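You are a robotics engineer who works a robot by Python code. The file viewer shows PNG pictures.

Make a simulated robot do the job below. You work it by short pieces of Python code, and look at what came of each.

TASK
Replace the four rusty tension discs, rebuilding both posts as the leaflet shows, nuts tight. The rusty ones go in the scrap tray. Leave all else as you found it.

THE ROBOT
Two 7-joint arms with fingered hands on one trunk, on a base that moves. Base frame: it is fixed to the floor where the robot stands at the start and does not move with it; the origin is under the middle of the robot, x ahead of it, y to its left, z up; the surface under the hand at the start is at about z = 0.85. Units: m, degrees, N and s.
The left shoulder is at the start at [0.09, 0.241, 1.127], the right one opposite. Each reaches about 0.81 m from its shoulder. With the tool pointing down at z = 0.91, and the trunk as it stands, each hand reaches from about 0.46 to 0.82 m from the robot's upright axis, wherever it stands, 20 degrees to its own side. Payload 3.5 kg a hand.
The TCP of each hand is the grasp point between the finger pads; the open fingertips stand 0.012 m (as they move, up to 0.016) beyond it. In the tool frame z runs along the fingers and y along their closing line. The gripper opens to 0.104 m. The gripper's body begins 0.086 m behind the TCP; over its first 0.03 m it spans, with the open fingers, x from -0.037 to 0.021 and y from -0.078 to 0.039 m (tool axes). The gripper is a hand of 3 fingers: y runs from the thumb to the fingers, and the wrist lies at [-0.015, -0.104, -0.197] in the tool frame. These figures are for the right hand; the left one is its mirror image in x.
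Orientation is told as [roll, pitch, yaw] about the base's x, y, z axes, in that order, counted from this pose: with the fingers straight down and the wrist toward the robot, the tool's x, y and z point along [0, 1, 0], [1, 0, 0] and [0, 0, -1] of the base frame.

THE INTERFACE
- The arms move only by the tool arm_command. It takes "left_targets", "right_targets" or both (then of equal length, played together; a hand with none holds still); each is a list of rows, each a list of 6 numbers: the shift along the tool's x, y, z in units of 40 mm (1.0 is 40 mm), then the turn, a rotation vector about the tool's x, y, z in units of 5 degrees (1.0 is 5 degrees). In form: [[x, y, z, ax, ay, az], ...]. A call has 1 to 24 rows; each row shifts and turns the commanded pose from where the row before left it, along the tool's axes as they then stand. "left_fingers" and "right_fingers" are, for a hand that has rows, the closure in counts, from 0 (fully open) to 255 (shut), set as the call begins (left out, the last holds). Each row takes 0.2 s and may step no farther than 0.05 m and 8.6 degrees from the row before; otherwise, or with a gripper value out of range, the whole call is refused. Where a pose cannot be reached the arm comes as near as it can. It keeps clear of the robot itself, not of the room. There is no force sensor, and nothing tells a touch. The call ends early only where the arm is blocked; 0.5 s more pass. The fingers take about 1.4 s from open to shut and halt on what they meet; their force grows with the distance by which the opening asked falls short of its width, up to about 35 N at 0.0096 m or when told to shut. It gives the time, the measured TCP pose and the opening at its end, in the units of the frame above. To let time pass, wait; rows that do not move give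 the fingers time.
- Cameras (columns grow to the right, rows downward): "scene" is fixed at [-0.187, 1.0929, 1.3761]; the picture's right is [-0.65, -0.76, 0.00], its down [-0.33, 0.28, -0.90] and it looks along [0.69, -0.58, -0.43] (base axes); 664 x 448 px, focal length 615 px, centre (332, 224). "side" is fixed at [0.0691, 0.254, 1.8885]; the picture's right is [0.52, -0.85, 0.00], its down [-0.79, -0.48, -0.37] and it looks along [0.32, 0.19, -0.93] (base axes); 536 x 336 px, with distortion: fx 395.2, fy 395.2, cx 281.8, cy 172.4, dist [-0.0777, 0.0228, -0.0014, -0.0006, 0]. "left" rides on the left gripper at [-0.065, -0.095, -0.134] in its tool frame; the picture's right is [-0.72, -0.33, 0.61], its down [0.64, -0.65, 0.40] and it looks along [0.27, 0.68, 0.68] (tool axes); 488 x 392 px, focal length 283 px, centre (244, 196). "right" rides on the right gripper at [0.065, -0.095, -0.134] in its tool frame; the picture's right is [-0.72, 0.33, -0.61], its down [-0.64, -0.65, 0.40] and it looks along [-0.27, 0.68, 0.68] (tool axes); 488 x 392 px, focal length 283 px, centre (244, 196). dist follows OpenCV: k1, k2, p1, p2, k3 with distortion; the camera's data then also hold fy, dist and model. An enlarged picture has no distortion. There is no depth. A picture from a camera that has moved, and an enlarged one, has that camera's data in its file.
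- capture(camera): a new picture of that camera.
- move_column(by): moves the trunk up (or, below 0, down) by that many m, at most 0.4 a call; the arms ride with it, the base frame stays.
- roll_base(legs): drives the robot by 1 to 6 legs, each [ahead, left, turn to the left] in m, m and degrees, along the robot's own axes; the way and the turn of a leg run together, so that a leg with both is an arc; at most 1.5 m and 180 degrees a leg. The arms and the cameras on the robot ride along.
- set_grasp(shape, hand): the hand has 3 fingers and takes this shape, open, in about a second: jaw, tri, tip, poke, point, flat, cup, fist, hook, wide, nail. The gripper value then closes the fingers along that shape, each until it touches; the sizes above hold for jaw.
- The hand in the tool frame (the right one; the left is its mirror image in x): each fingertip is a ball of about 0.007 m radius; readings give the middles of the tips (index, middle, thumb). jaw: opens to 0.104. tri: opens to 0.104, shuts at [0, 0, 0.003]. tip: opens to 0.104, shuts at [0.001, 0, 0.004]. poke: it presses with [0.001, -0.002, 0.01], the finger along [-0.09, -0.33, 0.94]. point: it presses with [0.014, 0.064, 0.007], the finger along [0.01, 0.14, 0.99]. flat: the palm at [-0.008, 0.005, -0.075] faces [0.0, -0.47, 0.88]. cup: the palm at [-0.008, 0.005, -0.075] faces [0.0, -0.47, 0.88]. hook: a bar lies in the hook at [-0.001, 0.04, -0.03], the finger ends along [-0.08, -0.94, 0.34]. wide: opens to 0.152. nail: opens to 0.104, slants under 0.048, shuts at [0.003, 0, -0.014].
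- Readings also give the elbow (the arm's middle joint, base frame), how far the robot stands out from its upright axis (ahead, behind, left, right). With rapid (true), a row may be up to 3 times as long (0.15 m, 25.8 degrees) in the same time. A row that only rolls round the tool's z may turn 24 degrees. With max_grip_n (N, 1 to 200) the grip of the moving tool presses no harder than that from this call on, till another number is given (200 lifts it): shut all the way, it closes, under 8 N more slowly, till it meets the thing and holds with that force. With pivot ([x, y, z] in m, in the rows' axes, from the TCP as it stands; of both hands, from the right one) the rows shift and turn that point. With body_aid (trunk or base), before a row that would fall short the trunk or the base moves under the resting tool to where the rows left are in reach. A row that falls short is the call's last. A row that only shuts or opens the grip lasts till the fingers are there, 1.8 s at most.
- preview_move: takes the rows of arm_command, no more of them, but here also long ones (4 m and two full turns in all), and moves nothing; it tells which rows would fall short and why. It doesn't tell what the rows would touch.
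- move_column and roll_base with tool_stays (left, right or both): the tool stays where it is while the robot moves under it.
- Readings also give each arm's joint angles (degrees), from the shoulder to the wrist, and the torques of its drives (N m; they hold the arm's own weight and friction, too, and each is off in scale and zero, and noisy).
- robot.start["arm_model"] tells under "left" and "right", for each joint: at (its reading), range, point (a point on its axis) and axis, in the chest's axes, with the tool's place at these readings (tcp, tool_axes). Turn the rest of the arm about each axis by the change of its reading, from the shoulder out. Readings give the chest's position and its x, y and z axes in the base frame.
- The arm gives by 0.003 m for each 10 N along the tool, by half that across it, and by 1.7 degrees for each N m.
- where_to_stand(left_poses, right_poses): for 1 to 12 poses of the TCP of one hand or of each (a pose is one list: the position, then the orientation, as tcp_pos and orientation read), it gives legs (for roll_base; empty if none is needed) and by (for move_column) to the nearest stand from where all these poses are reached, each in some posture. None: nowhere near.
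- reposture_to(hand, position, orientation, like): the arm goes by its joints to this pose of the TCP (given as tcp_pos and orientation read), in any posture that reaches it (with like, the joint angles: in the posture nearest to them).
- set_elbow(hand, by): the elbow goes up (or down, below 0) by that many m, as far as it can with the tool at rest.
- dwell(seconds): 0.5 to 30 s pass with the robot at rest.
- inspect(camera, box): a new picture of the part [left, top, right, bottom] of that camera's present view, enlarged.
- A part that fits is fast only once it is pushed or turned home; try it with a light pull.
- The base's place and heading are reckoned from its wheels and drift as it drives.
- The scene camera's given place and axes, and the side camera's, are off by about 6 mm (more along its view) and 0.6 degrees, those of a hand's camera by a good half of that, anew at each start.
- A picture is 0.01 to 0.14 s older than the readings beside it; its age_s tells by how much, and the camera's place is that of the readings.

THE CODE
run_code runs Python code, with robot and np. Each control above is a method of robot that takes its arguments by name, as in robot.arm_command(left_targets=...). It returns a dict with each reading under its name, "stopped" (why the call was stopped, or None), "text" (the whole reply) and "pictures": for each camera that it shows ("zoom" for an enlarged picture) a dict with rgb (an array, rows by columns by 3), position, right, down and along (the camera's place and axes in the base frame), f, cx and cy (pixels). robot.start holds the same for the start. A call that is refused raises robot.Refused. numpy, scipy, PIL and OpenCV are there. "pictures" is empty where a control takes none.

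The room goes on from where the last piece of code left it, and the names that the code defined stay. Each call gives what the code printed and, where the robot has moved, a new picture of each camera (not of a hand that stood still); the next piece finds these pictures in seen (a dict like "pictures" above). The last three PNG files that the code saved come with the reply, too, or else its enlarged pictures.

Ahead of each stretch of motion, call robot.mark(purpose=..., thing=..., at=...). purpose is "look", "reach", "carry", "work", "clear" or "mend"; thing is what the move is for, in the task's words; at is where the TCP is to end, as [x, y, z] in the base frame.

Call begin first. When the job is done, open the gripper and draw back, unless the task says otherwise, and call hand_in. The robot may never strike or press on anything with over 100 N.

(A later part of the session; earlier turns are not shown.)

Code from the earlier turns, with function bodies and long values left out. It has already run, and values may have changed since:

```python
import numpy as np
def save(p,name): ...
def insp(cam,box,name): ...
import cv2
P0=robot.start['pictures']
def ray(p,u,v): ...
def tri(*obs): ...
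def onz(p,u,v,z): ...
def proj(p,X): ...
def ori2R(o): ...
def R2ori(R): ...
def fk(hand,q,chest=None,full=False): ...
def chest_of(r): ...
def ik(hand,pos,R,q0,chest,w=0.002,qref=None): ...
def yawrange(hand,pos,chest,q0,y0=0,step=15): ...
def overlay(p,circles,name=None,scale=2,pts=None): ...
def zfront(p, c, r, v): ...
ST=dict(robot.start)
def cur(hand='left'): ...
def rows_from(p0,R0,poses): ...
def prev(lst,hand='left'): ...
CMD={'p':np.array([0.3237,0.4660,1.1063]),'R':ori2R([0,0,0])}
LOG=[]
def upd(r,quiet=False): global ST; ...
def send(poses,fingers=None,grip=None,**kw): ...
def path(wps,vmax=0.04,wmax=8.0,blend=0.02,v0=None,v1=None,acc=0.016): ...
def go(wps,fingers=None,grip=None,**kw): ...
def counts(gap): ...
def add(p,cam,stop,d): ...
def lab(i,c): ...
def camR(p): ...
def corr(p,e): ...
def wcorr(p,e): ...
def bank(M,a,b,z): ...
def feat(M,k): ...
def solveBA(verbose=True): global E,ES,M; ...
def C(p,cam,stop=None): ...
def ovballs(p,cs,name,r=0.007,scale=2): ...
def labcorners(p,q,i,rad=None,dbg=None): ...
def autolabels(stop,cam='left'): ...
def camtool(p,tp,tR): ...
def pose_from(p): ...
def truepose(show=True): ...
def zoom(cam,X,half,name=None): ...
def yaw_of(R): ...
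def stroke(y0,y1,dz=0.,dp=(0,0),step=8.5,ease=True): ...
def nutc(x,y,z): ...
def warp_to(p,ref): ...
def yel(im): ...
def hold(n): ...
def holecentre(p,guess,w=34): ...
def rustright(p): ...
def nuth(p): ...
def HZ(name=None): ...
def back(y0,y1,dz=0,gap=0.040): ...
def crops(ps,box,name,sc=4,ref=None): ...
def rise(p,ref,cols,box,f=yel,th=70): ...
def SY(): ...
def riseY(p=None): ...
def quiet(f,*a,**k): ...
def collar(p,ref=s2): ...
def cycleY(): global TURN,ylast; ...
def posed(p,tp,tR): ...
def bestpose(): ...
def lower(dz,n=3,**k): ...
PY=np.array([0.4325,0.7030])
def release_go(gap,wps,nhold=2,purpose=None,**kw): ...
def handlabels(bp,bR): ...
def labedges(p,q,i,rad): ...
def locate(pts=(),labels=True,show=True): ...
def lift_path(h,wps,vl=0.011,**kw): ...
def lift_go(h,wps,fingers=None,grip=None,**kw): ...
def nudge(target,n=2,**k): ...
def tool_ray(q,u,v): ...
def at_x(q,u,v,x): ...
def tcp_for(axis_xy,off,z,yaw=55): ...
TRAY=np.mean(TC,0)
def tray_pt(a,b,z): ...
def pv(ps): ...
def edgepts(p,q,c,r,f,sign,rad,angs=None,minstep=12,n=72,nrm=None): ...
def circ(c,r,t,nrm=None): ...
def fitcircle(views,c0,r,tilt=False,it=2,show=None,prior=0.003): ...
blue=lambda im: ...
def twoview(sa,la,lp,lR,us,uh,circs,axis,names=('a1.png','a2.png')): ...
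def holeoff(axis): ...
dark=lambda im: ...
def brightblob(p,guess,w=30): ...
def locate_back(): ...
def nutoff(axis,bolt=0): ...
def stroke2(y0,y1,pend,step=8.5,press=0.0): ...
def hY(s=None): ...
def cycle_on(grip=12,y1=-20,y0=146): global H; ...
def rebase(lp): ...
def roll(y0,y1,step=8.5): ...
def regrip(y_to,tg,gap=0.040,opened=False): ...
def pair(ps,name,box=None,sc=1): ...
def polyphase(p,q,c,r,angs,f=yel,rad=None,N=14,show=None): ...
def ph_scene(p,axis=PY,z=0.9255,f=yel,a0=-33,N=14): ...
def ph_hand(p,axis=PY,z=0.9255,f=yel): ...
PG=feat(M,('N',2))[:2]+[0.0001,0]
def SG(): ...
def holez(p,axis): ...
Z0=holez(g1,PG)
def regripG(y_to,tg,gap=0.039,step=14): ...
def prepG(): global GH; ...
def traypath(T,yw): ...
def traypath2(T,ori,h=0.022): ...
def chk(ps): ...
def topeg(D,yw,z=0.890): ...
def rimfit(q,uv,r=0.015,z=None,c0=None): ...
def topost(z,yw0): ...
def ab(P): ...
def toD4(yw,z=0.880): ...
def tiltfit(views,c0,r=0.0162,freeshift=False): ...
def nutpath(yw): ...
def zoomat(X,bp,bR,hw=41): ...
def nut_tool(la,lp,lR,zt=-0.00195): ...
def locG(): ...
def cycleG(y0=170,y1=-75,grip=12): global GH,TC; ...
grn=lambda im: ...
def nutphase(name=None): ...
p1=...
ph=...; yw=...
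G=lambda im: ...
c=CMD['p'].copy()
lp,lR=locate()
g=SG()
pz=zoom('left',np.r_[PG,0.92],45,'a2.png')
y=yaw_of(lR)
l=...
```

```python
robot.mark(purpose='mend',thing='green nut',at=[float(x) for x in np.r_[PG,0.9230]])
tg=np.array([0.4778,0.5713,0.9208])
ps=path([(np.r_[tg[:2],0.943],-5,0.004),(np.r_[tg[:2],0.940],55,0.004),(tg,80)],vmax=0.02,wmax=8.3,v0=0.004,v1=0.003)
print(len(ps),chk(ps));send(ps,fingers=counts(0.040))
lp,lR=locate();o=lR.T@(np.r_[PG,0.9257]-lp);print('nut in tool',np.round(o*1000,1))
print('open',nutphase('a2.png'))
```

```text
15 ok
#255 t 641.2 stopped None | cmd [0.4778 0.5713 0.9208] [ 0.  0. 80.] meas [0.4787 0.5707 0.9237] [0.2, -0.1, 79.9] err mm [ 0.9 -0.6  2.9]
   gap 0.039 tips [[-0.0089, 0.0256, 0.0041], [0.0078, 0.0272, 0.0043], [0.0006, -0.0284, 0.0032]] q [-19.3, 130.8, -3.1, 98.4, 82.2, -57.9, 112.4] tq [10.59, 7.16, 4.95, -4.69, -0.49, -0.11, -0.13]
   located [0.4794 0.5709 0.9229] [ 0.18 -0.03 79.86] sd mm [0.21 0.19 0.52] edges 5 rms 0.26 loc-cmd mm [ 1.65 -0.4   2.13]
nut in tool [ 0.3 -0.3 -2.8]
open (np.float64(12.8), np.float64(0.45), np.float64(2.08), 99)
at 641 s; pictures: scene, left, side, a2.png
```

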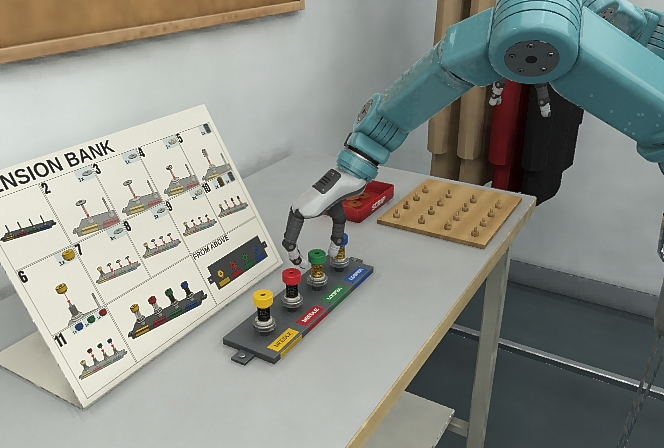

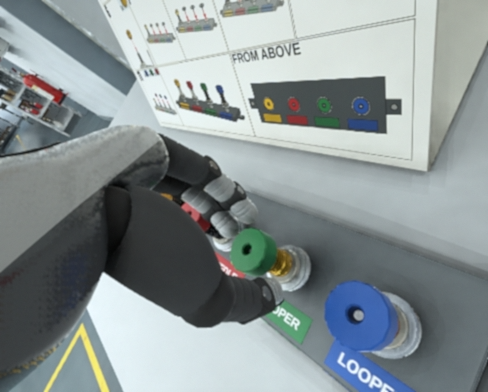

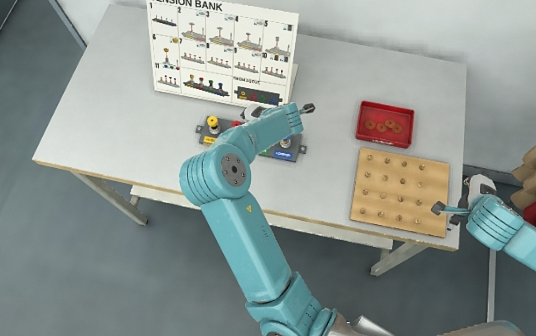

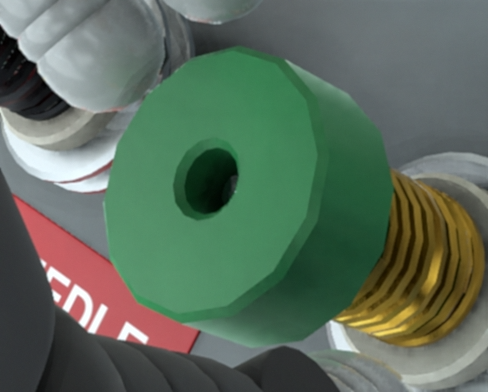

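```python
robot.mark(purpose='work',thing='green nut',at=[float(x) for x in np.r_[PG,0.9230]])
quiet(send,hold(1),fingers=255,grip=30)
p=nutphase();ph=p[0];yw=80;print('gripped',p,ST['left_orientation'],LOG[-1]['tq'])
tot=0
for k in range(3):
    quiet(send,stroke(yw,yw-18,step=8));yw-=18
    p=nutphase('a2.png');t=(ph-p[0]+4)%(360/14)-4;ph=p[0];tot+=t
    lp,lR=LOG[-1]['loc'];o=lR.T@(np.r_[PG,0.9255]-lp)
    print('yaw',yw,'nut turned',round(t,1),'fit',p[1:],'ori',np.round(R2ori(lR),2),ST['left_orientation'],'nut in tool',np.round(o*1000,1),'gap',LOG[-1]['gap'],'tq',LOG[-1]['tq'],np.round(LOG[-1]['tips']*1000,1).tolist())
    if (t<8 and k>0) or np.linalg.norm(o[:2])>0.0025: break
g=SG();save(g,'a1.png');print('height',holez(g,PG)-Z0,'total',tot)
```

```text
gripped (np.float64(13.5), np.float64(0.28), np.float64(1.9), 99) [0.0, -0.1, 79.7] [ 9.77  7.23  4.54 -5.87 -0.75 -0.41 -0.08]
yaw 62 nut turned 0.3 fit (np.float64(0.25), np.float64(2.07), 100) ori [ 0.12 -0.03 62.31] [0.1, -0.1, 62.3] nut in tool [-0.7 -0.2 -2.8] gap 0.0166 tq [10.24  7.45  5.92 -5.56 -1.09  0.31 -0.23] [[-7.7, 16.0, 4.0], [10.6, 13.2, 2.4], [-3.8, -18.0, 2.8]]
yaw 44 nut turned 1.0 fit (np.float64(0.43), np.float64(1.66), 40) ori [ 0.18 -0.4  44.22] [0.3, -0.5, 44.3] nut in tool [-4.2 -6.3 -3. ] gap 0.0112 tq [ 8.18  7.3   8.86  5.24  1.41  2.01 -0.01] [[-8.6, 11.2, 3.6], [8.1, 8.8, 1.4], [9.6, 4.5, -5.7]]
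height 4.325 total 1.3000000000000007
at 646 s; pictures: scene, left, side, a2.png, a1.png
```

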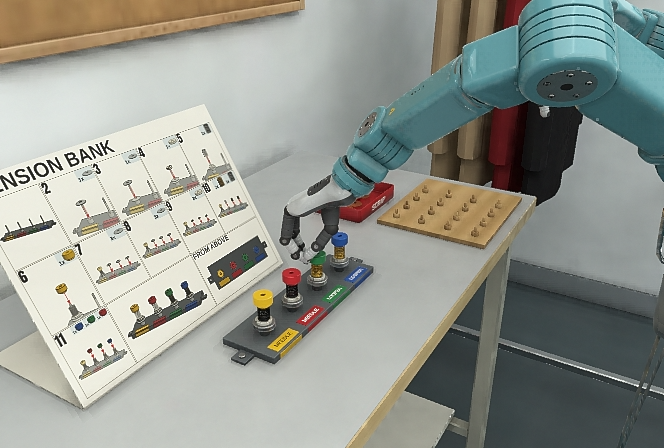

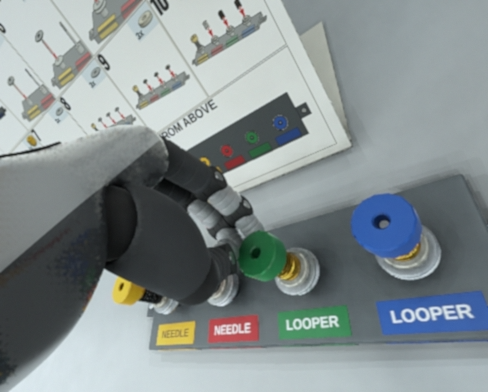

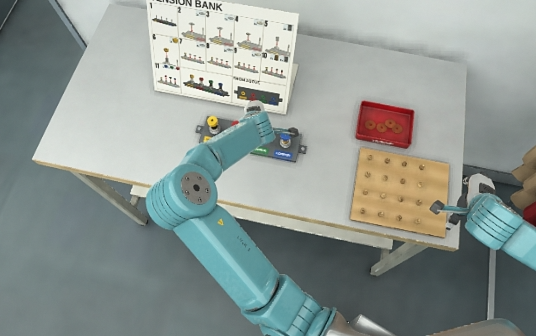

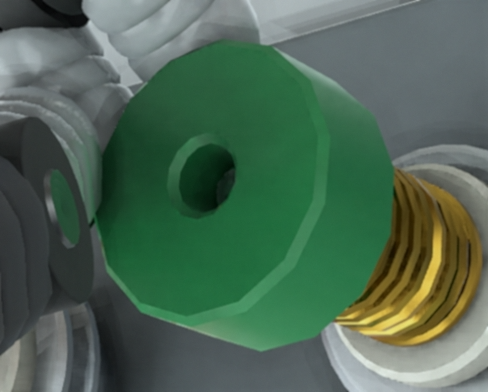

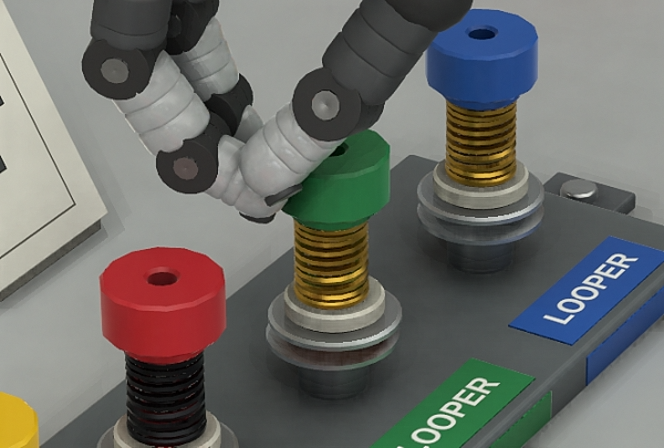

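```python
l=LOG[-1];print(np.round((l['p']-CMD['p'])*1000,1),robot.start['left_tcp_pos'],robot.start['left_orientation'])
home=np.array([0.36,0.49,1.06])
robot.mark(purpose='clear',thing='green nut',at=[float(x) for x in home])
c=CMD['p'].copy();u=np.array([0.2,0.98,0])
ps=[(c+u*a+[0,0,z],CMD['R']) for a,z in ((0.005,0.001),(0.0095,0.003),(0.011,0.010),(0.011,0.022))]
send(ps,grip=8)
ps=path([(CMD['p']+[-0.005,-0.005,0.05],42,0.03),(home,15)],vmax=0.035,v0=0.006)
print(len(ps),chk(ps))
if chk(ps)=='ok': send(ps,fingers=0)
a=zoom('scene',np.r_[(PG+PY)/2+[0.012,-0.033],0.895],75,'a1.png');b=zoom('scene',np.r_[PG,0.9],38,'a2.png');c_=zoom('scene',np.r_[PY,0.9],42,'a3.png')
```

```text
[3.5 7.5 3.4] [0.3237, 0.4655, 1.1063] [0.0, 0.1, -0.1]
#259 t 647.3 stopped None | cmd [0.48   0.5821 0.9428] [ 0.  0. 44.] meas [0.48   0.5839 0.9438] [-0.2, -0.1, 43.8] err mm [0.  1.8 1. ]
   gap 0.0001 tips [[-0.0093, 0.0048, 0.0039], [0.0094, 0.0073, 0.0042], [0.0018, -0.0041, 0.0022]] q [0.4, 123.7, -17.7, 101.1, 79.2, -37.4, 73.6] tq [7.81, 9.19, 6.17, -4.48, -0.23, 0.22, -0.13]
9 ok
#260 t 649.6 stopped None | cmd [0.36 0.49 1.06] [ 0.  0. 15.] meas [0.3606 0.4899 1.0634] [-0.1, 0.0, 14.7] err mm [ 0.6 -0.1  3.4]
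   gap 0.102 tips [[-0.0096, 0.0586, 0.0031], [0.0088, 0.0593, 0.0036], [-0.0005, -0.0596, 0.0021]] q [53.0, 134.0, -38.6, 125.0, 107.8, -46.9, 24.8] tq [0.45, 4.98, 6.31, -4.89, -0.24, 0.63, 0.01]
at 650 s; pictures: scene, left, side, a1.png, a2.png, a3.png
```

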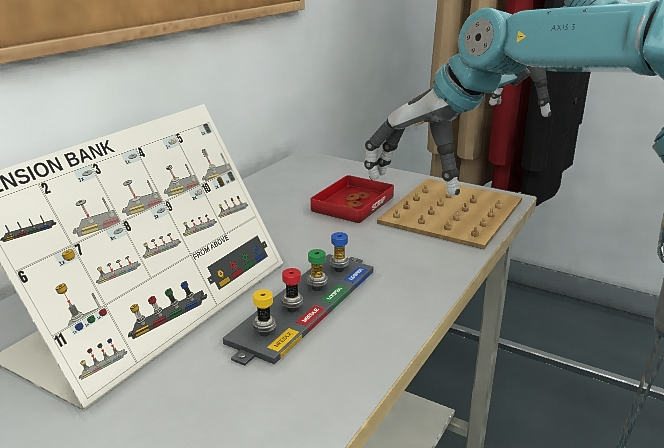

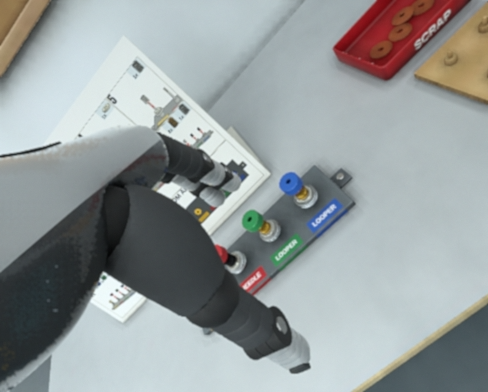

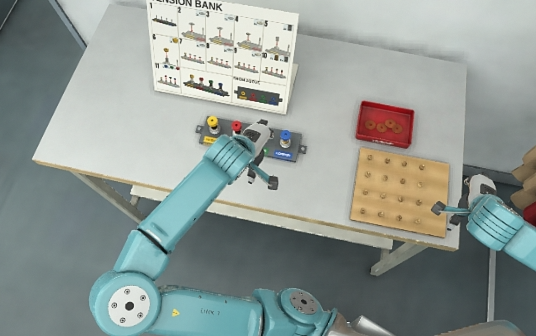

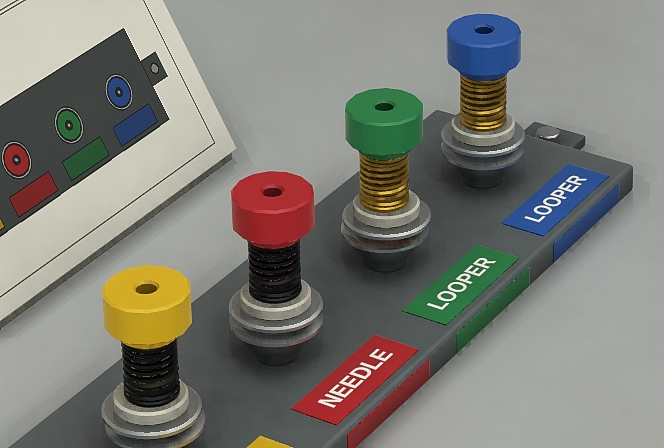

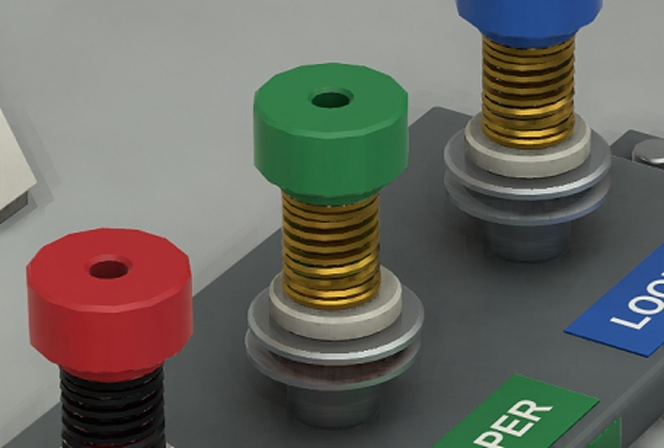

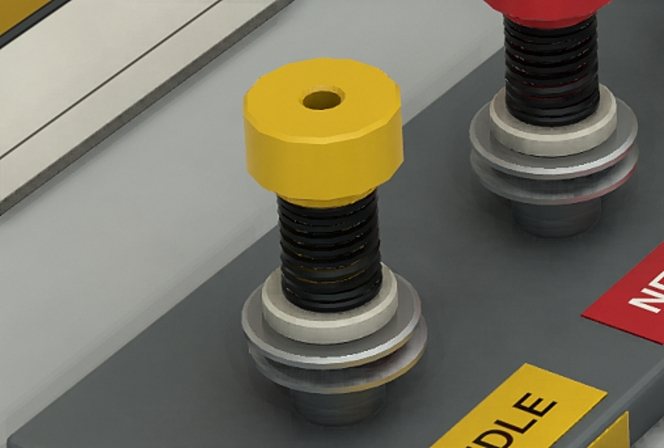

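```python
GH=0
for k,nm in enumerate(('yellow','red','green','blue')):
    P=feat(M,('N',k))[:2];g=zoom('scene',np.r_[P,0.905],50);print(nm,'nut top mm over 0.925',holez(g,P))
zt=zoom('side',TRAY,45,'a1.png');q=C(zt,'side')
now=robot.capture(camera='scene')['pictures']['scene'];nows=robot.capture(camera='side')['pictures']['side']
pair([P0['scene'],now],'a2.png');pair([P0['side'],nows],'a3.png')
# shift of tray, peg board, leaflet since the start (px)
def shift(a,b,box):
    f=lambda p:cv2.cvtColor(np.asarray(p['rgb']).astype('uint8'),cv2.COLOR_RGB2GRAY)[box[1]:box[3],box[0]:box[2]].astype('float32')
    A,B=f(a),f(b);return np.round(cv2.phaseCorrelate(A,B,cv2.createHanningWindow(A.shape[::-1],cv2.CV_32F))[0],2)
print('tray',shift(P0['side'],nows,(345,90,425,152)),'leaflet',shift(P0['side'],nows,(150,5,300,100)),'board',shift(P0['side'],nows,(345,150,430,235)))
```

```text
yellow nut top mm over 0.925 0.297
red nut top mm over 0.925 0.344
green nut top mm over 0.925 0.264
blue nut top mm over 0.925 0.376
tray [-0.14 -0.71] leaflet [ 0. -0.] board [-0.28  0.06]
at 650 s; pictures: a1.png, a2.png, a3.png
```

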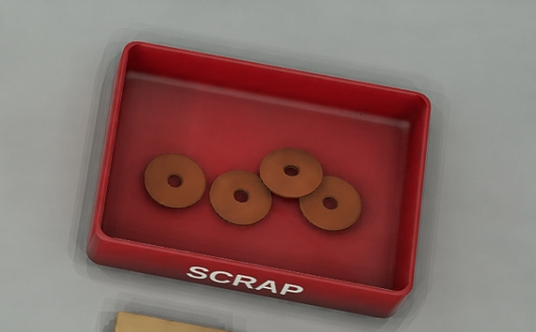

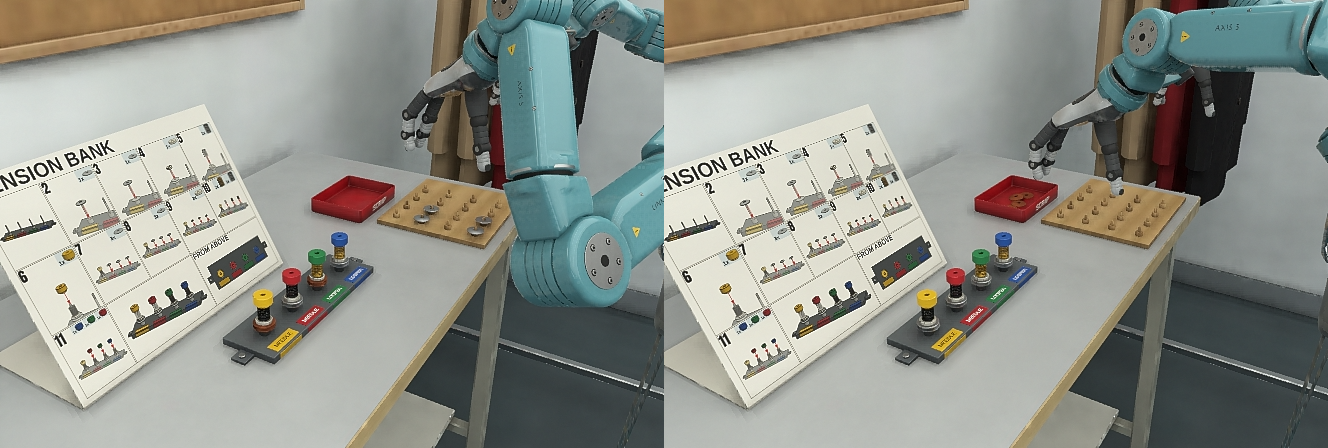

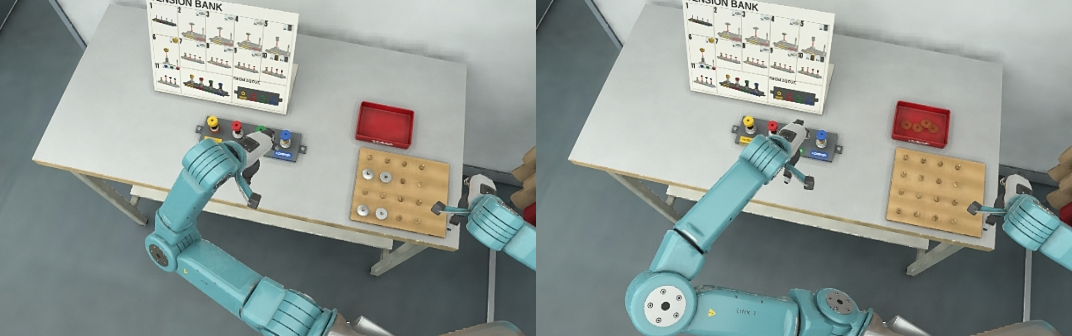

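Request:
hand_in()

```text
Handed in.
```

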